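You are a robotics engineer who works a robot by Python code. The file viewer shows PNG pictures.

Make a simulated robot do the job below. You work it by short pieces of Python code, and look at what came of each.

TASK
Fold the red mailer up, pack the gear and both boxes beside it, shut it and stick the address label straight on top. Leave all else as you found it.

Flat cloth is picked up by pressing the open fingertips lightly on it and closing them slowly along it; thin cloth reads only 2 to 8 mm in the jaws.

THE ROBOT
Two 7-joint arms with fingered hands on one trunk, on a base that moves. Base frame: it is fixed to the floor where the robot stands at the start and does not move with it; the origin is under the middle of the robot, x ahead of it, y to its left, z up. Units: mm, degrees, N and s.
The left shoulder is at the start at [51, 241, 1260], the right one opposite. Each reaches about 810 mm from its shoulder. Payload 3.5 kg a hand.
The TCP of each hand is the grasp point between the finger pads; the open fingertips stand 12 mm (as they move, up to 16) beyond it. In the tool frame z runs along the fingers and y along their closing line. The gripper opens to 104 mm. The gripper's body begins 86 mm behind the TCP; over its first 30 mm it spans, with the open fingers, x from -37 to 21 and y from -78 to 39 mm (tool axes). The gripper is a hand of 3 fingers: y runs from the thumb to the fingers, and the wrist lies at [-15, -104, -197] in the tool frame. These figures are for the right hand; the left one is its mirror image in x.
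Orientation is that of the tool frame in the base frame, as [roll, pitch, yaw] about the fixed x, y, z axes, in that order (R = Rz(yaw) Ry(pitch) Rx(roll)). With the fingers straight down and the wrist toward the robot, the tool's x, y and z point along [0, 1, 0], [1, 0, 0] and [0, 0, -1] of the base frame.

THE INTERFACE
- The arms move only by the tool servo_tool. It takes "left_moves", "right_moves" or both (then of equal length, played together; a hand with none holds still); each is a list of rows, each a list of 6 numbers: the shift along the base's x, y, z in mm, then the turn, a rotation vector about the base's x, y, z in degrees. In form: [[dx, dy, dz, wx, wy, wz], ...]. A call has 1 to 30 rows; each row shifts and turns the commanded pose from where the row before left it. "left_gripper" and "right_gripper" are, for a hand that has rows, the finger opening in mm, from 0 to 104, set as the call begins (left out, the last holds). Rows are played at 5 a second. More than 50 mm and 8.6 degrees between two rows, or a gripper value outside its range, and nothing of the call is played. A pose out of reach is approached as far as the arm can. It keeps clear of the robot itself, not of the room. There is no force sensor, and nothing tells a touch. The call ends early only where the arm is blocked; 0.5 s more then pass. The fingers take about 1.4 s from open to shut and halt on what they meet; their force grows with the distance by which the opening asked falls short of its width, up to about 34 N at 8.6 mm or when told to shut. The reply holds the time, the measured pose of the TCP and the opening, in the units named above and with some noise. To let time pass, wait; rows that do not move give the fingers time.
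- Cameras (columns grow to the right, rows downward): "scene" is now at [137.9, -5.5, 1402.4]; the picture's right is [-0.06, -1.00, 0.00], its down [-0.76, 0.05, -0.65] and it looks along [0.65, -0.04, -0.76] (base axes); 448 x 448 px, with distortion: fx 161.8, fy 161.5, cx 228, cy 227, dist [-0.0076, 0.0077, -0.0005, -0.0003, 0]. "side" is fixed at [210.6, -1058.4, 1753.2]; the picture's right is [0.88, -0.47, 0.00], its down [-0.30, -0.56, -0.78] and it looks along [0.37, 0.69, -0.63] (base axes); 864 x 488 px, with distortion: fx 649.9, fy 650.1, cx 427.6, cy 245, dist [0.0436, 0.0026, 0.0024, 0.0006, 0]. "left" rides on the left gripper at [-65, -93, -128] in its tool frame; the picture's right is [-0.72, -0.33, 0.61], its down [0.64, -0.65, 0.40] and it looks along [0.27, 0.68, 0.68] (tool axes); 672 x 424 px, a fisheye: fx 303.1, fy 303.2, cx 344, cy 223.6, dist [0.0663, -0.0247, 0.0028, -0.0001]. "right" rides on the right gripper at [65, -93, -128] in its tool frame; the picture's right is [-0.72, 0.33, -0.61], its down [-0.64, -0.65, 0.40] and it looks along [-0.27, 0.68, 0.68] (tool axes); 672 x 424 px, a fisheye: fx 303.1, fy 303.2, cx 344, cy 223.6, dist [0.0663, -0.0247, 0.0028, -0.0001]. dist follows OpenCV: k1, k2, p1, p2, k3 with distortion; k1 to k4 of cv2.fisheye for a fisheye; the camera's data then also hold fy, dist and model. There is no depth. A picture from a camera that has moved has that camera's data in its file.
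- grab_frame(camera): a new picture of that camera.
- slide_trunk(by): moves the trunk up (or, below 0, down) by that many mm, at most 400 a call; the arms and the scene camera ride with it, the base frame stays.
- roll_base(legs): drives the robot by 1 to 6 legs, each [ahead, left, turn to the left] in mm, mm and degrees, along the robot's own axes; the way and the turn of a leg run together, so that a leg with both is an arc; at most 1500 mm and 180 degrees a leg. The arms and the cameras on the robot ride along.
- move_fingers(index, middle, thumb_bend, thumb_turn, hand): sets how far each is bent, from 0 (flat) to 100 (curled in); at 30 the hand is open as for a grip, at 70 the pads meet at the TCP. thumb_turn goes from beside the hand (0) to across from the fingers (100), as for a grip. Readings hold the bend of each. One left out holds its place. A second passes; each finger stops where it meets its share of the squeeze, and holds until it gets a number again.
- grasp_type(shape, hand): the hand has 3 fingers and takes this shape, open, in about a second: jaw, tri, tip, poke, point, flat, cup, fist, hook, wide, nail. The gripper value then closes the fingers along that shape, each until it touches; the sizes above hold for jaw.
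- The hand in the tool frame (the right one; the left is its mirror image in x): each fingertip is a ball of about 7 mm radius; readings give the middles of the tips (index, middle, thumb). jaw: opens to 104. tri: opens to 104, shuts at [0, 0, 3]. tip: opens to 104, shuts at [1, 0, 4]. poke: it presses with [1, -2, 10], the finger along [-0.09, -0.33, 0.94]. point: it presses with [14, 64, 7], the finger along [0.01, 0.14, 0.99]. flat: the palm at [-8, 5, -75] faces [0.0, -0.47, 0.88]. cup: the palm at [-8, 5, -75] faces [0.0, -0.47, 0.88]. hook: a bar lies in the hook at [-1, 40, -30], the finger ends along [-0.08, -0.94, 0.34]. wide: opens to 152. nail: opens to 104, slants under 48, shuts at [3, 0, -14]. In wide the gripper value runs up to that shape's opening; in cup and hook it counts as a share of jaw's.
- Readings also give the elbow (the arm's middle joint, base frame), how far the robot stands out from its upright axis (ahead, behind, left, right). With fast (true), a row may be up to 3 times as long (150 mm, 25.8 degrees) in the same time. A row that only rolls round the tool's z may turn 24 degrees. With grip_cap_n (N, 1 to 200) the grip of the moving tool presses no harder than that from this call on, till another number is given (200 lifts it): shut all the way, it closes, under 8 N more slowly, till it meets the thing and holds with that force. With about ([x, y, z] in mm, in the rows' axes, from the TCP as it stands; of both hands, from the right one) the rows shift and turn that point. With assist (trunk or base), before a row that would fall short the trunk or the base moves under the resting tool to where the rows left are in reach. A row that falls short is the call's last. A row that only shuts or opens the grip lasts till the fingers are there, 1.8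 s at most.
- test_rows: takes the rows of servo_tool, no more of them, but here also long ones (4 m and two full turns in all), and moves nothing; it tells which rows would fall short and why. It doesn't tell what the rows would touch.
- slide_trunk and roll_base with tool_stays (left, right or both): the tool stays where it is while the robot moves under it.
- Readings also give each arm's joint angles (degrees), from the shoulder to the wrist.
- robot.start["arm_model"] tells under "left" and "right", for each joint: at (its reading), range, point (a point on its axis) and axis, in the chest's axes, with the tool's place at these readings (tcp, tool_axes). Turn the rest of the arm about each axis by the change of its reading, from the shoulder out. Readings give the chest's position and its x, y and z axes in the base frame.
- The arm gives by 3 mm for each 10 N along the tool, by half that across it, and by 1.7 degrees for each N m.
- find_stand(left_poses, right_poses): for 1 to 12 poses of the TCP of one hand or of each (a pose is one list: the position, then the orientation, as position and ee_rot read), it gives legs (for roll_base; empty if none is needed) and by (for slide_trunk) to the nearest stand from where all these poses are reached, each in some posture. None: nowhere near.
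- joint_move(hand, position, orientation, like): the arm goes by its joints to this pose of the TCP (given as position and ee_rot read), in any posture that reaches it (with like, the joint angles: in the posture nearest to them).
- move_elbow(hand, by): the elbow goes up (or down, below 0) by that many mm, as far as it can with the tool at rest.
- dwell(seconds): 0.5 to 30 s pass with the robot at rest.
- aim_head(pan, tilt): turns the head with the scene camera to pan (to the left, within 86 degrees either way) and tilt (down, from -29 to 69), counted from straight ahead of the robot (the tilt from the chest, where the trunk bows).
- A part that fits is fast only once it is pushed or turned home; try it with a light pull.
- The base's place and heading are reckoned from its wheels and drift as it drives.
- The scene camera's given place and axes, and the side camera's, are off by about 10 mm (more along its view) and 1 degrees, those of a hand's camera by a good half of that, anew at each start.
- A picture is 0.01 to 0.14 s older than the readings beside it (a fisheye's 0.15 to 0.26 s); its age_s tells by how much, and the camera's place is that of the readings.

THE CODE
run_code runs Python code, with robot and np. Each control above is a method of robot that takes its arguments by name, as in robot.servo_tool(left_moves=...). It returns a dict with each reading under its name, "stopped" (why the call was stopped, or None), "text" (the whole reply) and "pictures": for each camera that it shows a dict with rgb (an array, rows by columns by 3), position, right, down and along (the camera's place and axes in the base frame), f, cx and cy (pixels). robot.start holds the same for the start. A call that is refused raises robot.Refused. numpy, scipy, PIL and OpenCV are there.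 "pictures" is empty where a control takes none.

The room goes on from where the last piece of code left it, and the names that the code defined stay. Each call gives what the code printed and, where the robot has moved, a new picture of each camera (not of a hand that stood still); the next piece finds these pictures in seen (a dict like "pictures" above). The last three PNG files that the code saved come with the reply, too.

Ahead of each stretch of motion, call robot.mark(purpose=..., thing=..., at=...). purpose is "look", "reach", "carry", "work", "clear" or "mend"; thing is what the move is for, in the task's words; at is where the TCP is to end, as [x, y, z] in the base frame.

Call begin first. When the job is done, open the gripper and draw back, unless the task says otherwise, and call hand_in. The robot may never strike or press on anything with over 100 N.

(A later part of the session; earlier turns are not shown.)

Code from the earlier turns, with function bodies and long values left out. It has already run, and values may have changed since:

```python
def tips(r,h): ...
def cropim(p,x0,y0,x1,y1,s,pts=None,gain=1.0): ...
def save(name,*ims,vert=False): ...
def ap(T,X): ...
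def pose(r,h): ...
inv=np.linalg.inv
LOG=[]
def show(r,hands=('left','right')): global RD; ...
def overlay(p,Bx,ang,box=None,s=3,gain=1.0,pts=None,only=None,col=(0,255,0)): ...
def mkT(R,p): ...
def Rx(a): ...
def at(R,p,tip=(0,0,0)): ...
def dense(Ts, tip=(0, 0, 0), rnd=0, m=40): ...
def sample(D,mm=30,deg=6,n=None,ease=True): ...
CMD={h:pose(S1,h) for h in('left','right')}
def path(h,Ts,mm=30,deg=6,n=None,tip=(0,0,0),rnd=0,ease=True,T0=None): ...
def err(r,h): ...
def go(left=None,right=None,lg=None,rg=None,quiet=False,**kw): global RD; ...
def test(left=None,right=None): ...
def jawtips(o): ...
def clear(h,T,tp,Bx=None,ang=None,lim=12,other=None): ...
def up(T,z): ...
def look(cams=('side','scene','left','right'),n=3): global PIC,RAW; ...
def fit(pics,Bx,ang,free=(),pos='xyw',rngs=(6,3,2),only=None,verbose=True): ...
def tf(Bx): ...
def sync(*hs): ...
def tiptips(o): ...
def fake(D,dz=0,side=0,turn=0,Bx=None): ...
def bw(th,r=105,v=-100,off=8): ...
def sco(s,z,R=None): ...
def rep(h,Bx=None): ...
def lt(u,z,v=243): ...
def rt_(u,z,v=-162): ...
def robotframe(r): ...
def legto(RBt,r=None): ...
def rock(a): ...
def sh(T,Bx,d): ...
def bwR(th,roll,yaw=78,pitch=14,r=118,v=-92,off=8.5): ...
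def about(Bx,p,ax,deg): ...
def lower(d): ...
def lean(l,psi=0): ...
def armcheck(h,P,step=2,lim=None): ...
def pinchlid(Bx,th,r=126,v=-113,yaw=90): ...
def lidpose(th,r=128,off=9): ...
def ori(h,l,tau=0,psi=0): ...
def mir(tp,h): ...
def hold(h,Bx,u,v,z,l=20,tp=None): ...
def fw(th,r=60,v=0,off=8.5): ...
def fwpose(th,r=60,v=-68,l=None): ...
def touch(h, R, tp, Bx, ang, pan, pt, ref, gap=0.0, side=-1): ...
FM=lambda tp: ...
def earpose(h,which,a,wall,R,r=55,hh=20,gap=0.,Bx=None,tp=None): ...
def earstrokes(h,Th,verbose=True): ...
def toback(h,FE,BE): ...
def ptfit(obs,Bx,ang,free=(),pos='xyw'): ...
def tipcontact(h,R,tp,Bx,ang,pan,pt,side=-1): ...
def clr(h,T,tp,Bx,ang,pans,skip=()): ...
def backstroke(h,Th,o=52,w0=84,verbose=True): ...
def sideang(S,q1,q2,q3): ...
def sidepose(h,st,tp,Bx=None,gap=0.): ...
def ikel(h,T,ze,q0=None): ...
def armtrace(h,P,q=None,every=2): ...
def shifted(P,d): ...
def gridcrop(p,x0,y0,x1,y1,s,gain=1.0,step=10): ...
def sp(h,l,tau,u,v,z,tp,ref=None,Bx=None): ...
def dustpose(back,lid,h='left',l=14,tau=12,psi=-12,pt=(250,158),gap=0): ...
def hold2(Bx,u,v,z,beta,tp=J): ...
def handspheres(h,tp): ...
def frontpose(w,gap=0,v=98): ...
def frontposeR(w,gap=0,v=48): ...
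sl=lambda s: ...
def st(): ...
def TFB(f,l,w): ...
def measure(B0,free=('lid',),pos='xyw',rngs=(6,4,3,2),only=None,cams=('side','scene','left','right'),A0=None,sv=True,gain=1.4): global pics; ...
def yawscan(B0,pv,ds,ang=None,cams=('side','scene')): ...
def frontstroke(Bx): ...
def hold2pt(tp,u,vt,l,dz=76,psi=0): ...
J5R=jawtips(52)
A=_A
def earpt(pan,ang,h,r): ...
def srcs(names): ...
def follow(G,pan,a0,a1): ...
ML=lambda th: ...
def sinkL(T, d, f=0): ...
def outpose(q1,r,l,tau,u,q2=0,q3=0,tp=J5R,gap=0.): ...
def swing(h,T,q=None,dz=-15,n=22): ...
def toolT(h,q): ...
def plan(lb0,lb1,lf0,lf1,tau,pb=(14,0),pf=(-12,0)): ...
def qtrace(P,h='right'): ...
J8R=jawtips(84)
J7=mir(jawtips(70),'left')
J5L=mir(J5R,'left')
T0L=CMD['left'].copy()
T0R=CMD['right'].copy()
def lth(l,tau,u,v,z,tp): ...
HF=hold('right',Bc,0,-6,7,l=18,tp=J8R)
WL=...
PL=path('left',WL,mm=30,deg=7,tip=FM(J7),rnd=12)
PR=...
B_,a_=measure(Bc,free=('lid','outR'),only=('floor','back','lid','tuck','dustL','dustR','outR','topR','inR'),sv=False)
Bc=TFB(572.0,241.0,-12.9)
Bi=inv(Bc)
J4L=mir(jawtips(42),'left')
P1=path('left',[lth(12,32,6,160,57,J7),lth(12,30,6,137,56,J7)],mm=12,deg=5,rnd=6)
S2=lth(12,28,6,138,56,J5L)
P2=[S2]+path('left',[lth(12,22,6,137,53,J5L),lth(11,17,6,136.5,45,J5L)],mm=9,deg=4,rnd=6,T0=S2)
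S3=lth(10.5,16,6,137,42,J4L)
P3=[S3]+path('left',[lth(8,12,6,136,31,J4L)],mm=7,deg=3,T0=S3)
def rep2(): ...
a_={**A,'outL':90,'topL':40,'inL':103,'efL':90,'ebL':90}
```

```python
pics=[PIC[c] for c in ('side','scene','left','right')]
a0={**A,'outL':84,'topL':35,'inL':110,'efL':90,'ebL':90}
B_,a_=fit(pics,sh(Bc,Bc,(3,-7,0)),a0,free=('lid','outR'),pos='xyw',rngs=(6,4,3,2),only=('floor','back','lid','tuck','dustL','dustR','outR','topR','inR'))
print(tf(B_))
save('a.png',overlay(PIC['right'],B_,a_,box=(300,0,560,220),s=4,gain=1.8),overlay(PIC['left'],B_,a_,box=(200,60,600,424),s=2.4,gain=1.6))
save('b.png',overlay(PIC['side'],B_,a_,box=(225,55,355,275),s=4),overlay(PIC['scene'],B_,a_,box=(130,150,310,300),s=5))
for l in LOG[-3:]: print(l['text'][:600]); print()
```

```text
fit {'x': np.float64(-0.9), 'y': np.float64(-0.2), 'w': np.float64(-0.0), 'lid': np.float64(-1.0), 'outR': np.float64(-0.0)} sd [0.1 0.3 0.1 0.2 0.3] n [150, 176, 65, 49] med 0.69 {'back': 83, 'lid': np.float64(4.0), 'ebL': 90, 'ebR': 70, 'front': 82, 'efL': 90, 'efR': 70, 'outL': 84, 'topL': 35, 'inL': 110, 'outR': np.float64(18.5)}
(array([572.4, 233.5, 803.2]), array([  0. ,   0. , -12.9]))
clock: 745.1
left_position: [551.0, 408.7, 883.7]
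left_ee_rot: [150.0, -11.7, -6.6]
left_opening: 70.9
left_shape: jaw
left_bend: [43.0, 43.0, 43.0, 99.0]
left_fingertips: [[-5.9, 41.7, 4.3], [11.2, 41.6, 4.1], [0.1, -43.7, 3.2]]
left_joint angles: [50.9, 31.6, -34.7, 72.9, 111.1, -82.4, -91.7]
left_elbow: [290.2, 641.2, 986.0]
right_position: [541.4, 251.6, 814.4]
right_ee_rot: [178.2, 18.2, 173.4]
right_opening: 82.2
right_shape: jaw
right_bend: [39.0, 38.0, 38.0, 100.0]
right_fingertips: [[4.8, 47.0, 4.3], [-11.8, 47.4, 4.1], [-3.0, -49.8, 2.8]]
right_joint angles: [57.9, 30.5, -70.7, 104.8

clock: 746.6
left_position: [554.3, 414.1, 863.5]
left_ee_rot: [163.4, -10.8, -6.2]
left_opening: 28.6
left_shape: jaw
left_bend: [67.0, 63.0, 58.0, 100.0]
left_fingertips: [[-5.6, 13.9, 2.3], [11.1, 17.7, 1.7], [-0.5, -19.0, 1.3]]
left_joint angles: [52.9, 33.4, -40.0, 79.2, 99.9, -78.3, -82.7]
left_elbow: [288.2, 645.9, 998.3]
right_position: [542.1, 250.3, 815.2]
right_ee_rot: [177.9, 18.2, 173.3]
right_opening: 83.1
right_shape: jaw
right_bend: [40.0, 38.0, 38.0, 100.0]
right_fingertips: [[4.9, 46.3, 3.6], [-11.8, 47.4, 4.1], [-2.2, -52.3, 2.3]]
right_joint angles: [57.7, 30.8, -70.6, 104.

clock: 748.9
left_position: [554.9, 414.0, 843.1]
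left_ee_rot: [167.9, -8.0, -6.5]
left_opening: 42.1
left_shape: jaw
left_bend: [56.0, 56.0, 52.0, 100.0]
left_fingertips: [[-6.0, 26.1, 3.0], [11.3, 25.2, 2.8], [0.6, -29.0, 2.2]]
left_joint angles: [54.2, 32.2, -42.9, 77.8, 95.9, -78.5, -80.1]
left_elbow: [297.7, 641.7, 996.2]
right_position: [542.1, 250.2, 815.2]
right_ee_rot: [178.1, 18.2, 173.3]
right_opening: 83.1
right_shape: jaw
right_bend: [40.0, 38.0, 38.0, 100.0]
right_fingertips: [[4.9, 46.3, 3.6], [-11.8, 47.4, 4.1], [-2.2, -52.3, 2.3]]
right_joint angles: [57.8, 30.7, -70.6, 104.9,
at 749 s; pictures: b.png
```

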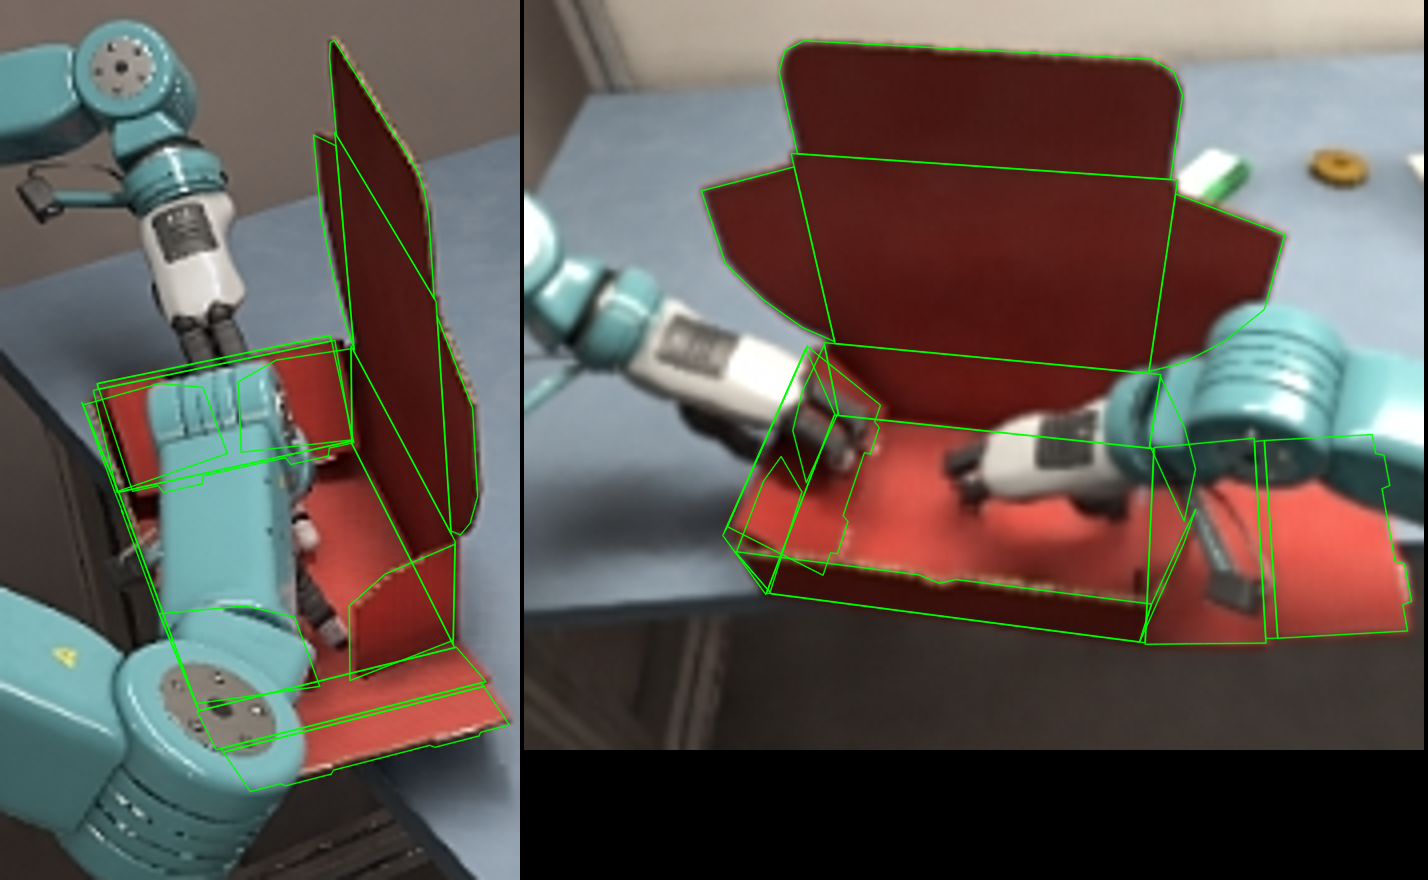

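```python
Bc=TFB(572.4,233.5,-12.9); Bi=inv(Bc); A.update(lid=4)
PIN=Bc@mkT(ori('left',6,5),(2,122.5,30))
robot.mark(purpose='work',thing='left inner wall of the red mailer',at=PIN[:3,3].round().tolist())
P=path('left',[PIN],n=3,ease=False)
go(left=P,lg=0,grip_cap_n=22,quiet=True); rep2()
go(left=[PIN],lg=0,quiet=True); rep2()
A.update(outL=90,topL=46,inL=133,efL=90,ebL=90)
look()
save('a.png',overlay(PIC['right'],Bc,A,box=(300,0,560,220),s=4,gain=1.8,only=('floor','inL','front')),cropim(PIC['right'],300,0,560,220,4))
save('b.png',overlay(PIC['left'],Bc,A,box=(200,60,600,424),s=2,gain=1.6),overlay(PIC['scene'],Bc,A,box=(130,150,310,300),s=5))
```

```text
750.0 open 30.6 L [[-4.5, 94.6, 26.8], [11.1, 96.5, 28.6], [0.9, 139.9, 23.9]] (array([-1. ,  0.4, -0.9]), array([-0.1,  0.2, -0. ])) R [[3.1, -2.5, 8.6], [9.4, -101.1, 8.8]]
751.0 open 21.3 L [[-3.4, 114.6, 26.6], [13.0, 113.0, 28.7], [2.7, 134.4, 27.8]] (array([ 1.2,  6.5, -2.4]), array([0.1, 0.3, 0.2])) R [[3.1, -2.1, 8.7], [9.5, -100.7, 8.7]]
at 751 s; pictures: scene, left, side, b.png
```

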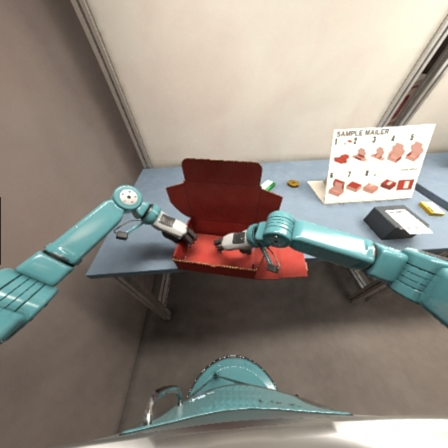

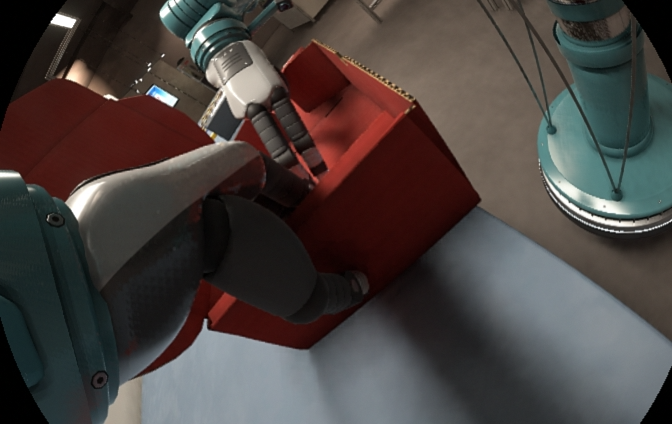

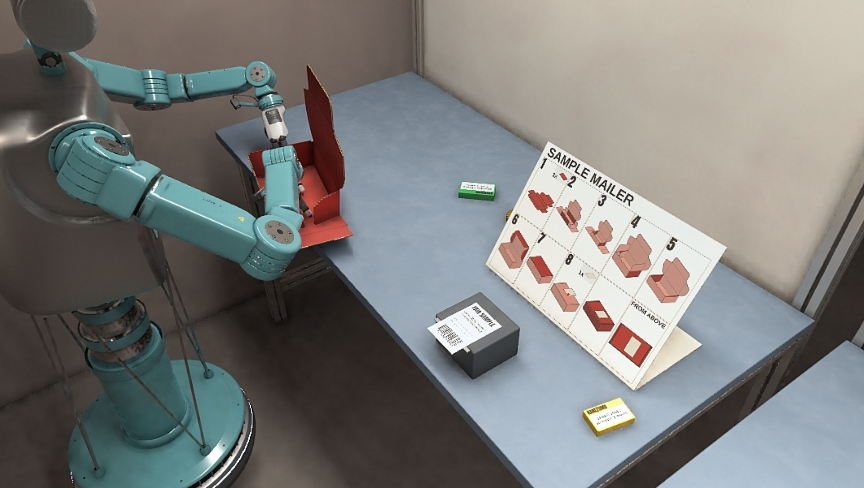

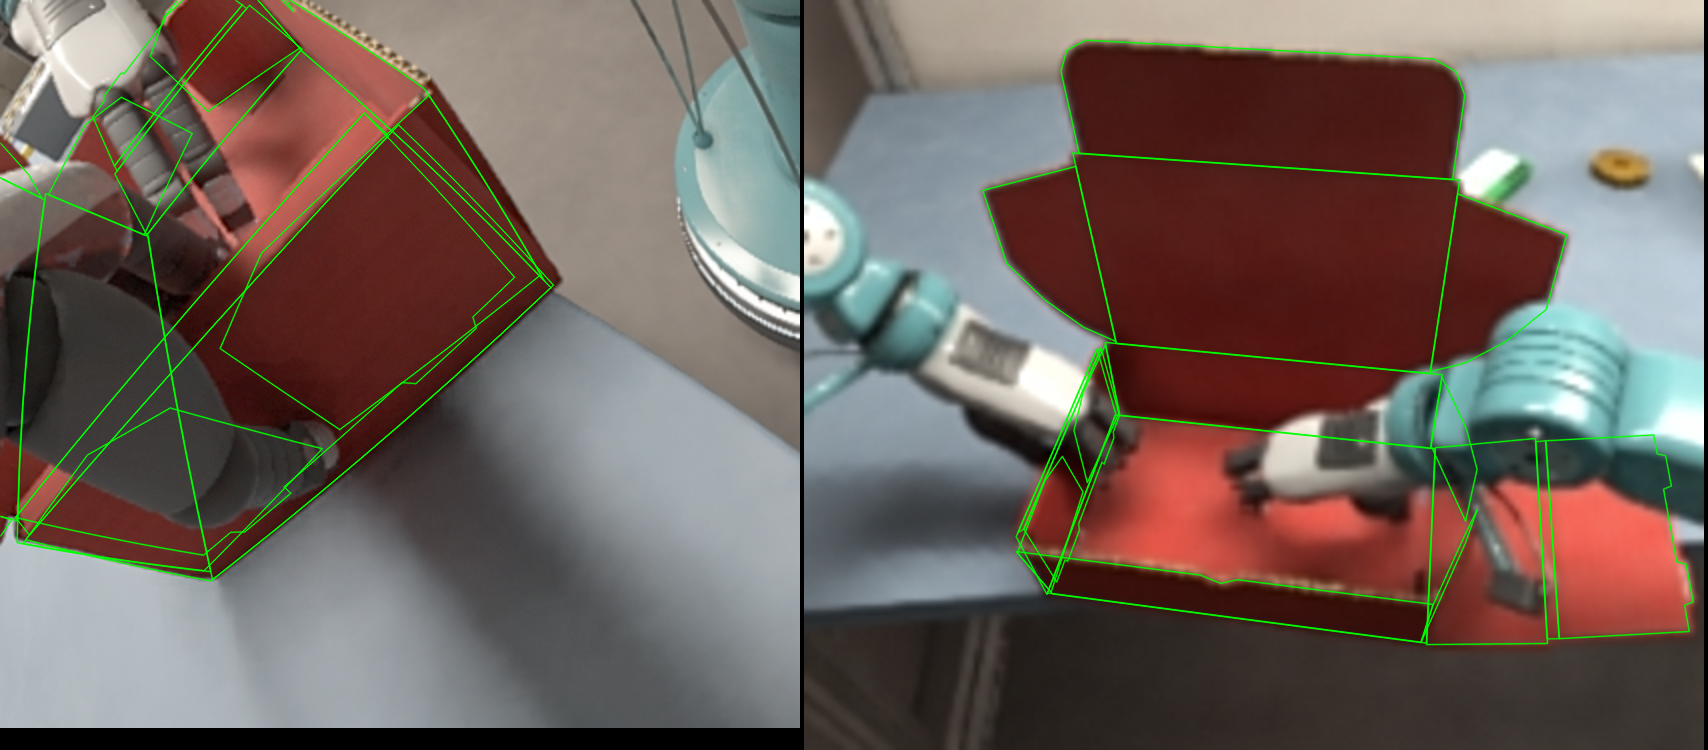

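```python
r=robot.dwell(seconds=1.0); show(r); rep2(); print(RD['left_fingertips'])
look()
save('r1.png',overlay(PIC['right'],Bc,A,box=(300,0,560,220),s=4,gain=1.8,only=('floor','inL','front')))
save('r2.png',cropim(PIC['right'],300,0,560,220,4))
```

```text
t 752.1 stopped None base [48.6, 226.6, 5.5] chest [108.5, 236.9, 1171.5]
  left [556.0, 427.5, 830.6] [175.2, -5.7, -5.9] open 15.1 jaw bend [66.0, 65.0, 73.0, 100.0] q [56.3, 32.1, -46.3, 77.8, 90.2, -79.4, -75.4] elb [299.2, 642.0, 1002.2]
  right [542.1, 250.6, 815.2] [177.9, 18.2, 173.2] open 83.1 jaw bend [40.0, 38.0, 37.0, 100.0] q [57.7, 30.9, -70.6, 104.9, 47.4, -52.6, -15.4] elb [372.2, -111.8, 997.0]
752.1 open 15.1 L [[-3.0, 114.4, 26.3], [13.5, 113.7, 27.6], [1.5, 132.9, 26.4]] (array([ 0.3,  6.3, -2.6]), array([0.2, 0.3, 0.2])) R [[3.1, -2.2, 8.7], [9.3, -100.8, 8.7]]
[[-4.7, 14.3, 1.8], [11.8, 15.0, 2.2], [-0.2, -4.2, 0.6]]
at 752 s; pictures: scene, left, side, r1.png, r2.png
```

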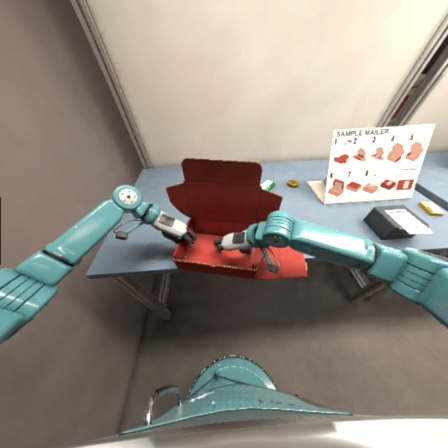

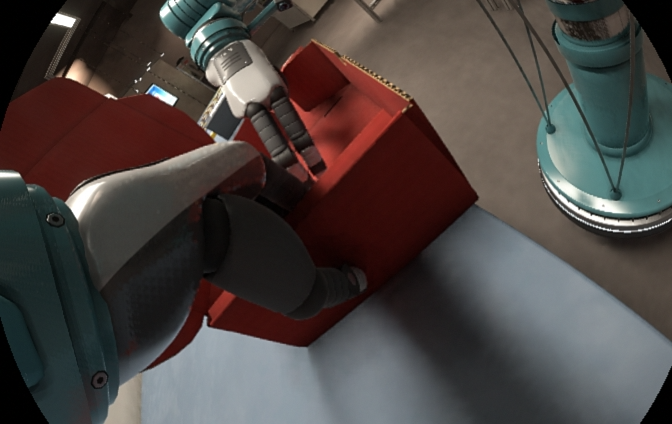

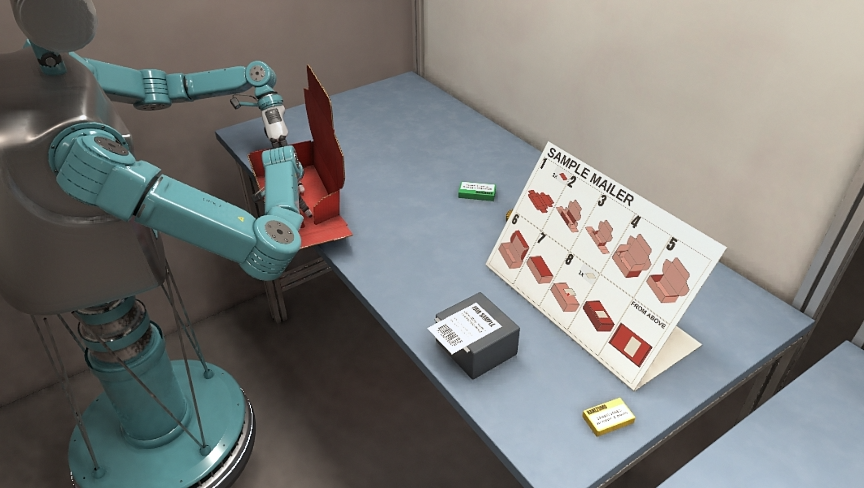

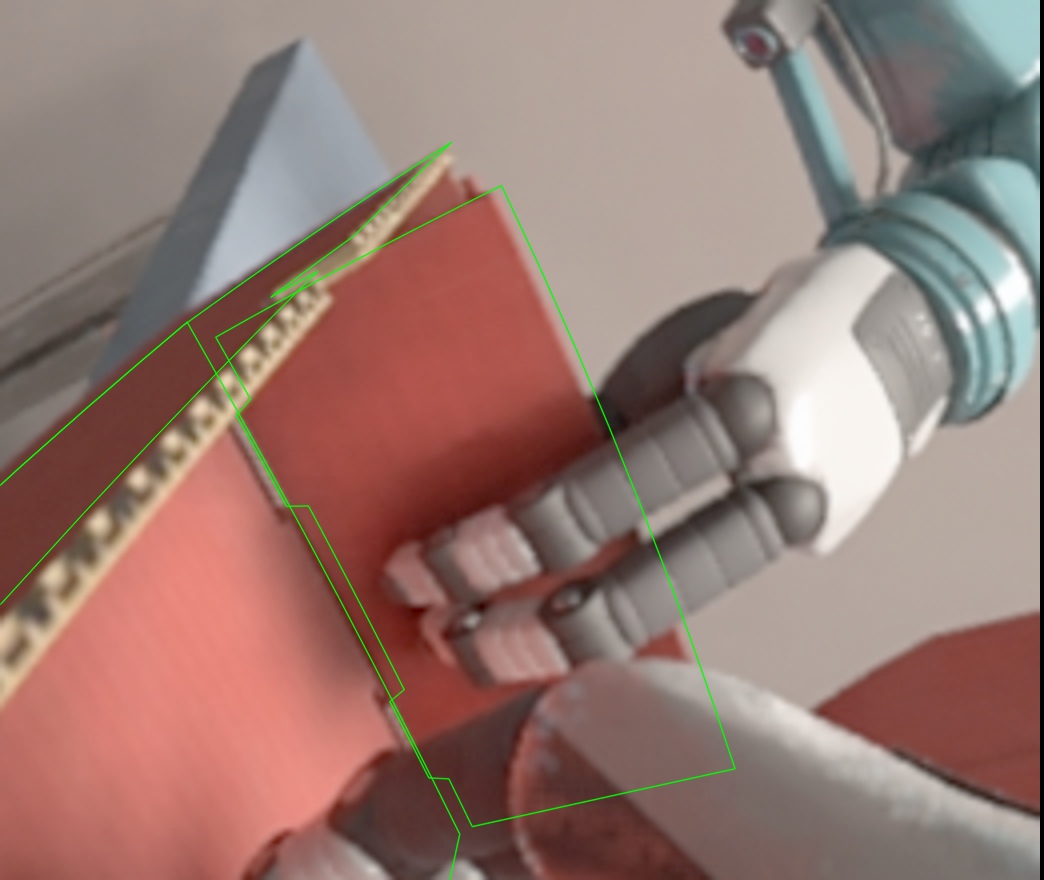

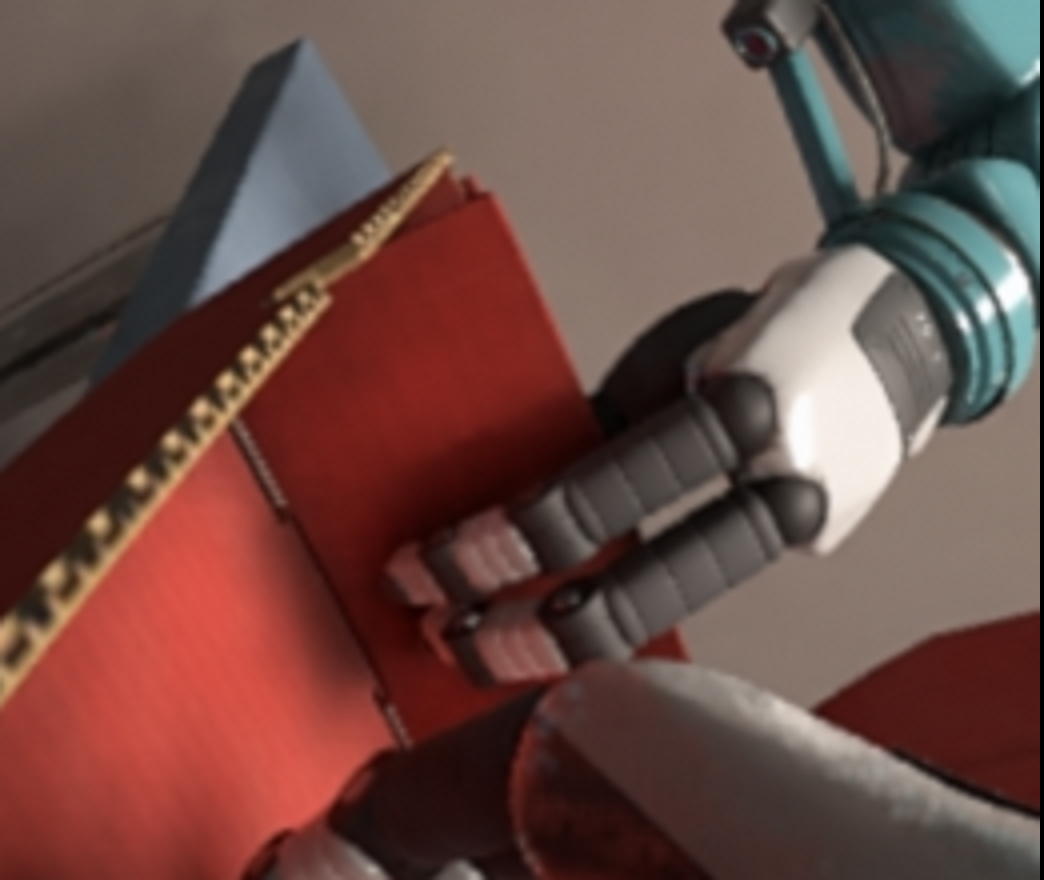

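```python
robot.mark(purpose='work',thing='left inner wall of the red mailer',at=PIN[:3,3].round().tolist())
go(left=[PIN],lg=6,grip_cap_n=200,quiet=True); rep2(); print(RD['left_fingertips'],RD['left_bend'])
r=robot.dwell(seconds=.6); RD=r; rep2(); print(RD['left_fingertips'],RD['left_bend'])
B_,a_=measure(Bc,free=('lid',),only=('floor','back','lid','tuck','dustL','dustR','outR','topR','inR','outL'),sv=False)
save('r1.png',overlay(PIC['right'],B_,a_,box=(200,0,560,260),s=3,gain=1.8,only=('floor','inL','front')),cropim(PIC['right'],330,80,430,200,6.5))
```

```text
752.8 open 12.3 L [[-4.4, 114.3, 27.5], [12.4, 113.2, 27.7], [1.7, 131.5, 26.9]] (array([ 0.6,  5.8, -1.5]), array([0.1, 0.3, 0.2])) R [[3.2, -2.4, 8.6], [9.7, -101.1, 8.6]]
[[-6.5, 13.9, 1.5], [10.3, 14.9, 3.1], [-0.4, -3.3, 1.3]] [66.0, 65.0, 70.0, 100.0]
753.4 open 11.6 L [[-4.2, 113.3, 27.4], [12.4, 112.9, 28.0], [1.9, 131.5, 27.1]] (array([ 0.5,  5.5, -1.2]), array([0.1, 0.3, 0.2])) R [[4.0, -1.3, 8.5], [9.7, -101.1, 8.6]]
[[-6.2, 14.6, 2.0], [10.3, 14.9, 3.1], [-0.1, -3.6, 1.4]] [66.0, 65.0, 71.0, 100.0]
fit {'x': np.float64(-1.2), 'y': np.float64(-3.0), 'w': np.float64(0.3), 'lid': np.float64(0.4)} sd [0.2 0.3 0.1 0.2] n [170, 211, 68, 50] med 0.79 {'back': 83, 'lid': np.float64(4.4), 'ebL': 90, 'ebR': 70, 'front': 82, 'efL': 90, 'efR': 70, 'outL': 90, 'topL': 46, 'inL': 133, 'outR': 18.5}
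(array([570.6, 230.8, 803.2]), array([  0. ,   0. , -12.6]))
at 753 s; pictures: scene, left, side, r1.png
```

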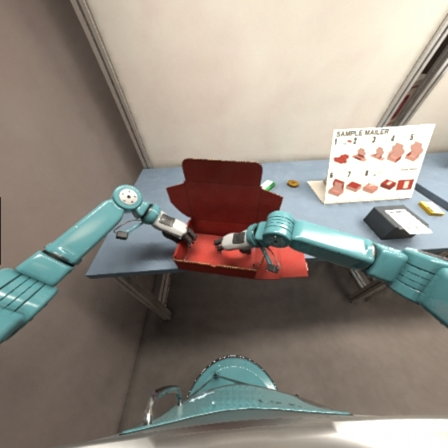

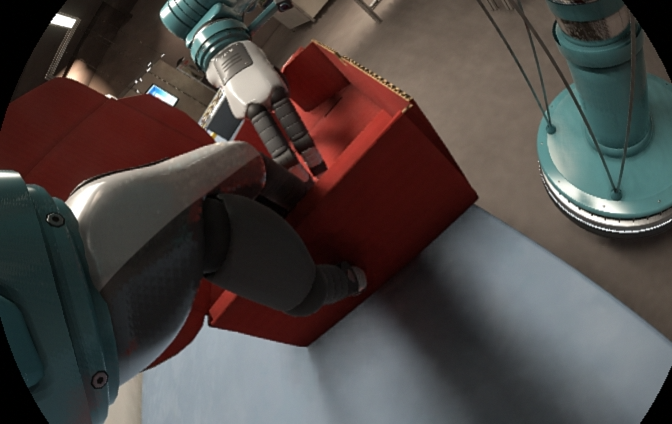

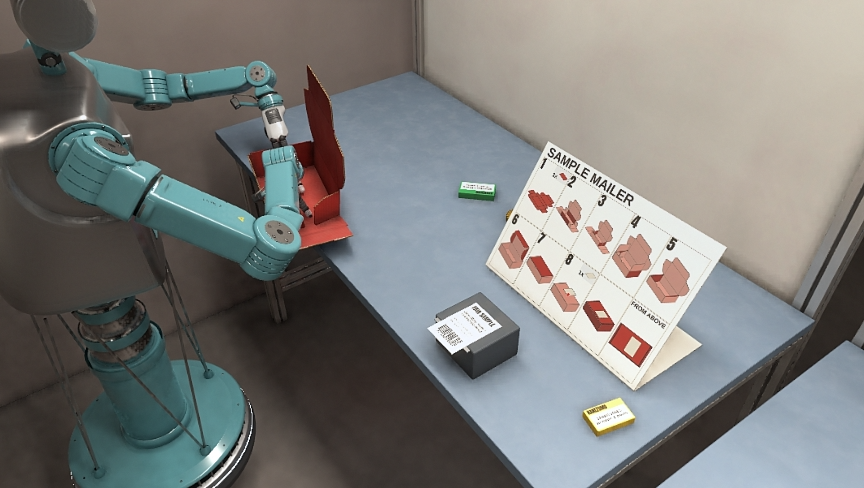

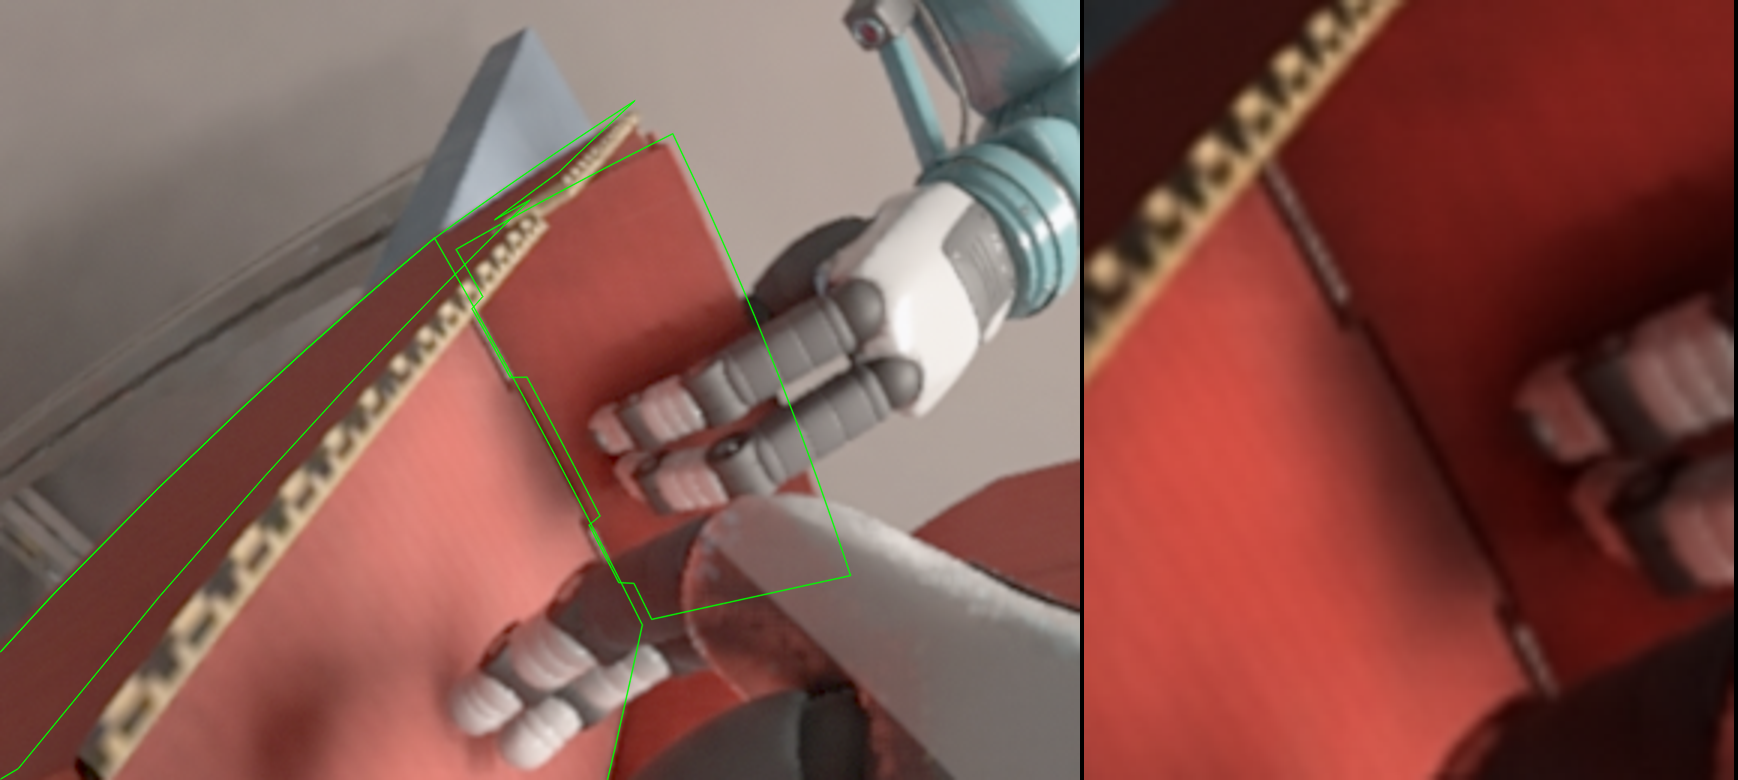

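```python
Bc=TFB(571,231.5,-12.7); Bi=inv(Bc); A.update(back=84,lid=3.5,front=84.5,topL=58,inL=122)
T0R=CMD['right'].copy()
G0=Bc@mkT(ori('right',19,3,18),earpt('ebR',A,46,48))
PR=[up(T0R,4),up(T0R,16)]+path('right',[up(sh(T0R,Bc,(0,4,0)),100),sh(G0,Bc,(-14,22,60)),sh(G0,Bc,(-8,2,44)),sh(G0,Bc,(0,1,2))],mm=30,deg=7,rnd=12,T0=up(T0R,16))
for i,T in enumerate(PR): print(i,ap(Bi@T,J5R).round().astype(int).tolist(),clear('right',T,J5R,Bc,A,lim=10,other=(pose(RD,'left'),np.array(RD['left_fingertips']))))
test(right=PR)
robot.mark(purpose='reach',thing='right back ear of the red mailer',at=PR[-1][:3,3].round().tolist())
go(right=PR[:2],quiet=True); rep2()
go(right=PR[2:],rg=52); rep2()
B_,a_=measure(Bc,free=('lid',),only=('floor','back','lid','tuck','dustL','dustR','outR','topR','inR','outL'),sv=False)
save('r1.png',overlay(PIC['right'],B_,a_,box=(120,0,560,400),s=2.3,gain=1.8),overlay(PIC['scene'],B_,a_,box=(130,150,310,300),s=5))
```

```text
0 [[-3, -13, 5], [14, -13, 10], [2, -80, 6]] {'table': (0, 'index3'), 'floor': (-2, 'index3')}
1 [[-3, -13, 17], [14, -13, 22], [2, -80, 18]] {}
2 [[-3, -12, 34], [14, -12, 39], [2, -79, 35]] {}
3 [[-3, -11, 62], [14, -11, 67], [2, -77, 63]] {}
4 [[-3, -10, 90], [14, -9, 95], [2, -76, 91]] {}
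5 [[0, -30, 102], [17, -28, 107], [11, -95, 103]] {}
6 [[4, -56, 104], [20, -53, 109], [23, -120, 104]] {}
7 [[9, -83, 105], [24, -78, 109], [34, -145, 104]] {}
8 [[15, -105, 89], [30, -99, 94], [41, -166, 88]] {}
9 [[20, -108, 62], [36, -102, 67], [47, -169, 61]] {}
10 [[23, -108, 48], [38, -103, 53], [50, -169, 47]] {}
right every row is in reach
right fingertips at the last pose, as now bent (base frame): [[550.0, 200.0, 850.0], [565.0, 204.0, 856.0], [580.0, 105.0, 850.0]]
754.8 open 12.4 L [[-1.4, 108.8, 28.7], [15.4, 108.7, 29.0], [4.0, 127.9, 28.2]] (array([ 1.2,  0.3, -0.5]), array([-0.2,  0.2, -0. ])) R [[-0.8, 1.9, 13.8], [3.9, -96.4, 13.9]]
t 757.0 stopped None base [48.6, 226.5, 5.5] chest [109.4, 237.1, 1172.6]
  right [567.4, 156.4, 851.6] [177.2, 18.8, -167.9] open 51.0 jaw bend [50.0, 50.0, 51.0, 100.0] q [61.3, 44.7, -63.3, 100.6, 86.4, -54.9, -61.0] elb [361.1, -175.5, 1035.6]
  err left [ 1.2  0.4 -0.7] [-0.2  0.3 -0. ]
  err right [ 4.3  0.  -3.1] [-0.2  0.2 -0.1]
757.0 open 12.4 L [[-1.4, 108.9, 28.5], [15.4, 108.8, 28.8], [4.0, 128.0, 28.0]] (array([ 1.2,  0.4, -0.7]), array([-0.2,  0.3, -0. ])) R [[27.1, -107.7, 43.8], [54.3, -169.2, 44.2]]
fit {'x': np.float64(2.9), 'y': np.float64(-7.0), 'w': np.float64(0.1), 'lid': np.float64(-0.4)} sd [0.4 0.2 0.1 0.2] n [230, 220, 69, 70] med 0.79 {'back': 84, 'lid': np.float64(3.1), 'ebL': 90, 'ebR': 70, 'front': 84.5, 'efL': 90, 'efR': 70, 'outL': 90, 'topL': 58, 'inL': 122, 'outR': 18.5}
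(array([572.3, 224.1, 803.2]), array([  0.  ,   0.  , -12.61]))
at 757 s; pictures: scene, right, left, side, r1.png
```

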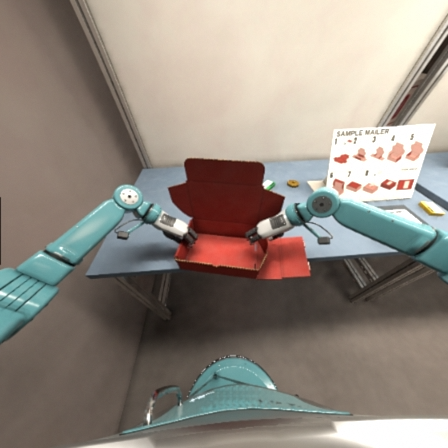

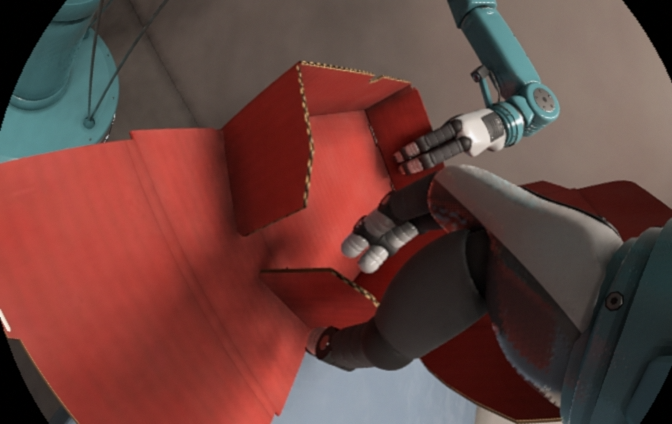

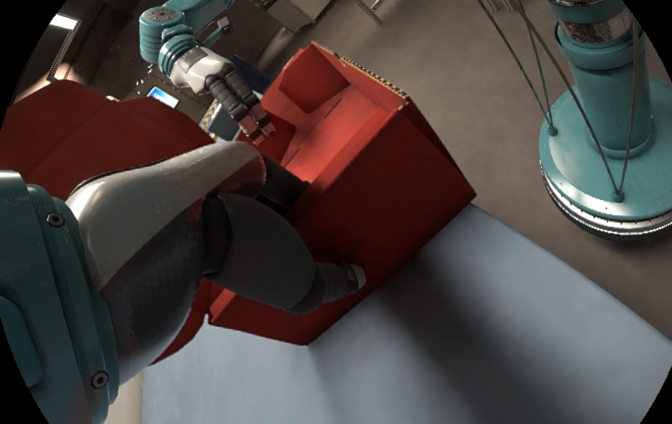

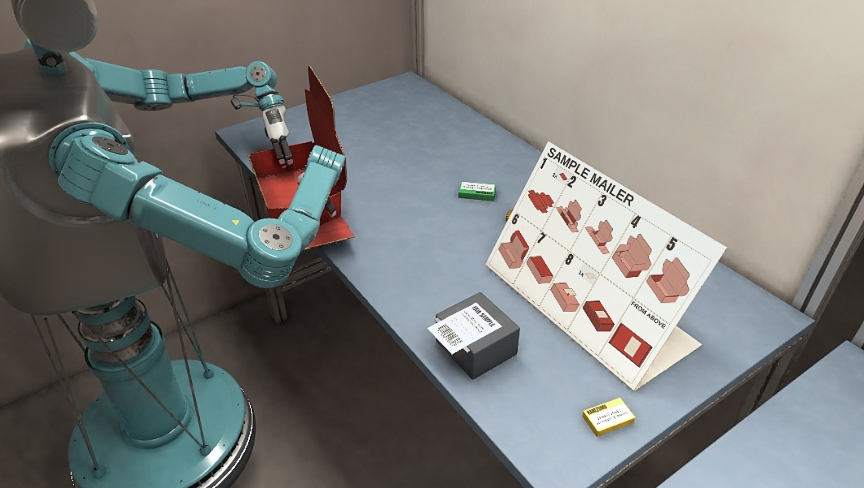

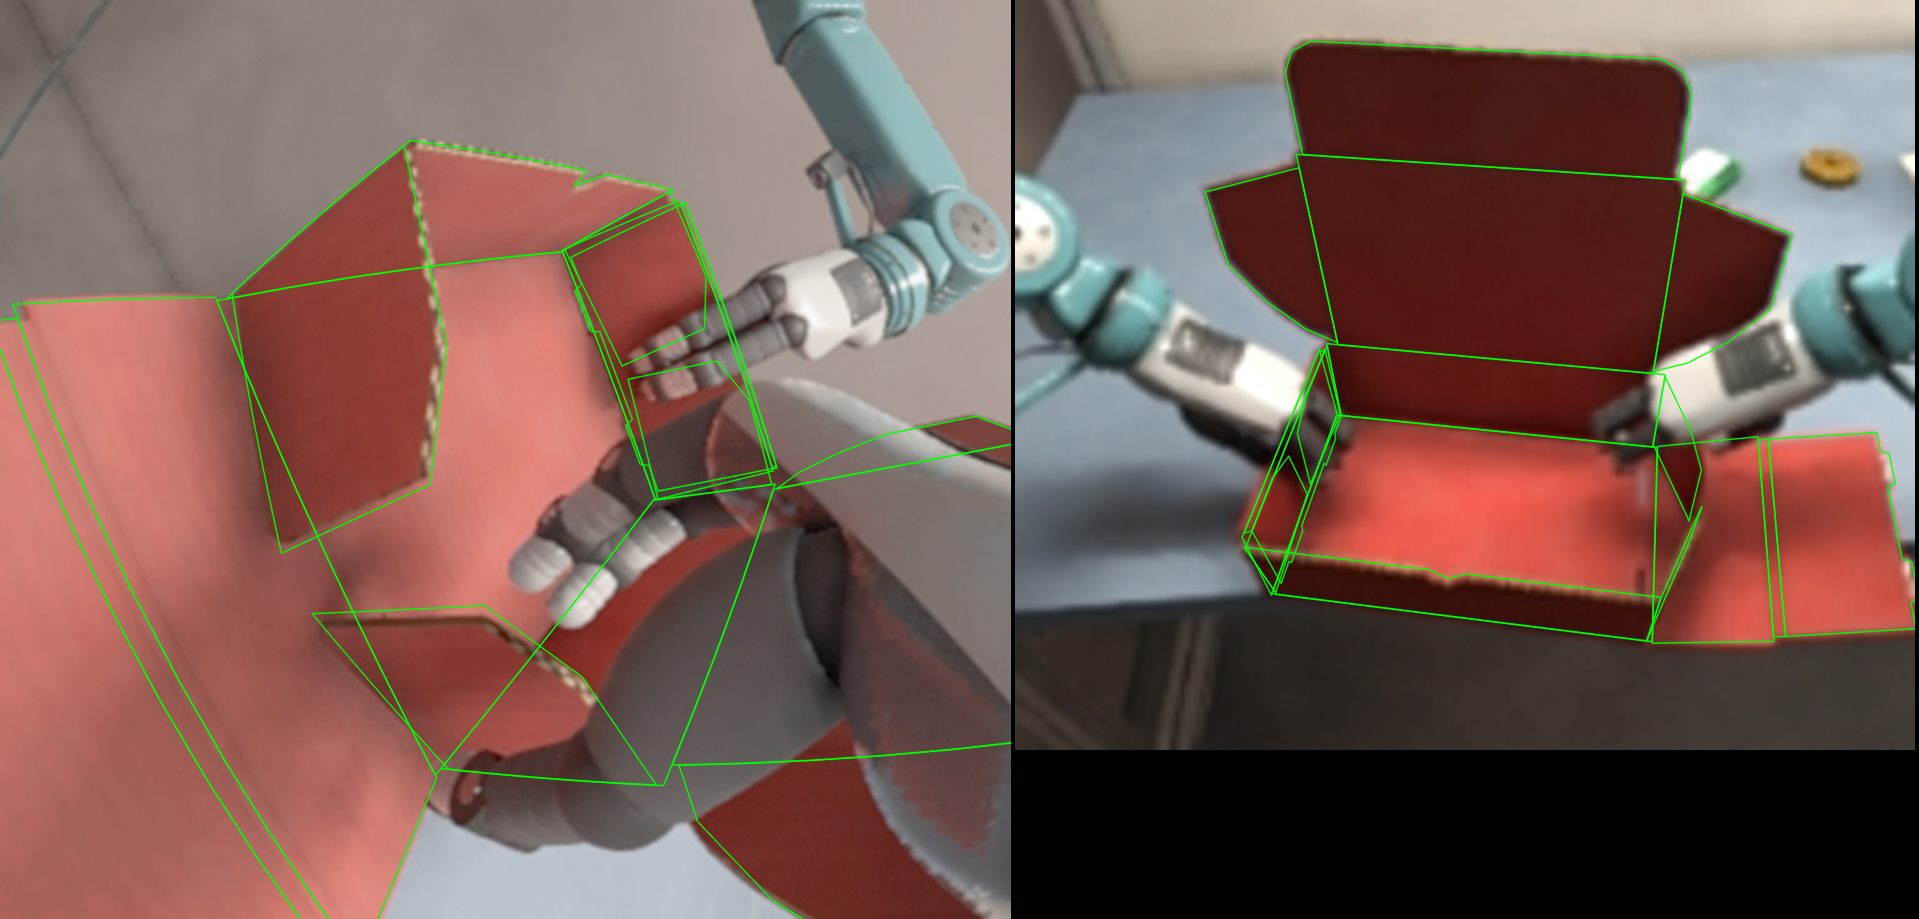

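```python
Bc=TFB(572.3,224.3,-12.6); Bi=inv(Bc); A.update(back=83.5,lid=3.5,front=84.5,ebR=69)
G0=sh(Bc@mkT(ori('right',19,3,18),earpt('ebR',A,46,48)),Bc,(-2,0,3))
PB=[follow(G0,'ebR',A,{**A,'back':83.5+s*7.5,'ebR':69+s*19}) for s in (.15,.4,.65,.88,1)]
Bn=TFB(618,224,-3)
def carry(Ts,B0,B1,n,piv=(0,0,0)):
    Bs=sample(dense([B0,B1],piv),n=n); return [[B@inv(B0)@T for B in Bs] for T in Ts]
CL,CR=carry([CMD['left'],PB[-1]],Bc,Bn,8)
test(left=CL,right=[G0]+PB+CR); armcheck('left',CL)
robot.mark(purpose='work',thing='back wall of the red mailer',at=PB[-1][:3,3].round().tolist())
go(right=[G0],quiet=True)
go(right=[G0],rg=0,grip_cap_n=20,quiet=True); print(RD['right_opening'],ap(Bi,tips(RD,'right')).round(1).tolist())
go(right=PB+[PB[-1]],quiet=True); rep2(); print(err(RD,'right'))
look(); a0={**A,'back':90,'ebR':88}
save('r1.png',overlay(PIC['right'],Bc,a0,box=(120,0,560,400),s=2.3,gain=1.8),overlay(PIC['scene'],Bc,a0,box=(130,150,310,300),s=5))
save('r2.png',cropim(PIC['side'],235,55,365,255,5),overlay(PIC['side'],Bc,a0,box=(235,55,365,255),s=5))
```

```text
left every row is in reach
left fingertips at the last pose, as now bent (base frame): [[574.0, 411.0, 833.0], [591.0, 412.0, 834.0], [579.0, 429.0, 833.0]]
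right every row is in reach
right fingertips at the last pose, as now bent (base frame): [[617.0, 205.0, 843.0], [633.0, 207.0, 851.0], [627.0, 139.0, 846.0]]
left elbow l 598.0 599.0 elbow z min 1003.0 f there 376.0 wrist l 472.0 477.0 z min 1021.0 ik err 0.0 q [ 56.  32. -46.  77.  87. -74. -68.]
0.0 [[31.5, -135.9, 46.0], [47.5, -130.7, 50.0], [41.4, -147.9, 48.7]]
761.3 open 10.8 L [[-4.1, 116.1, 26.4], [12.5, 115.3, 28.6], [1.7, 134.4, 27.1]] (array([ 0.9,  0.2, -0.9]), array([-0.2,  0.4, -0.1])) R [[22.8, -119.6, 42.2], [30.7, -130.8, 46.0]]
(array([2.1, 0.2, 1.4]), array([ 0.1, -0.1,  0. ]))
at 761 s; pictures: scene, right, side, r1.png, r2.png
```

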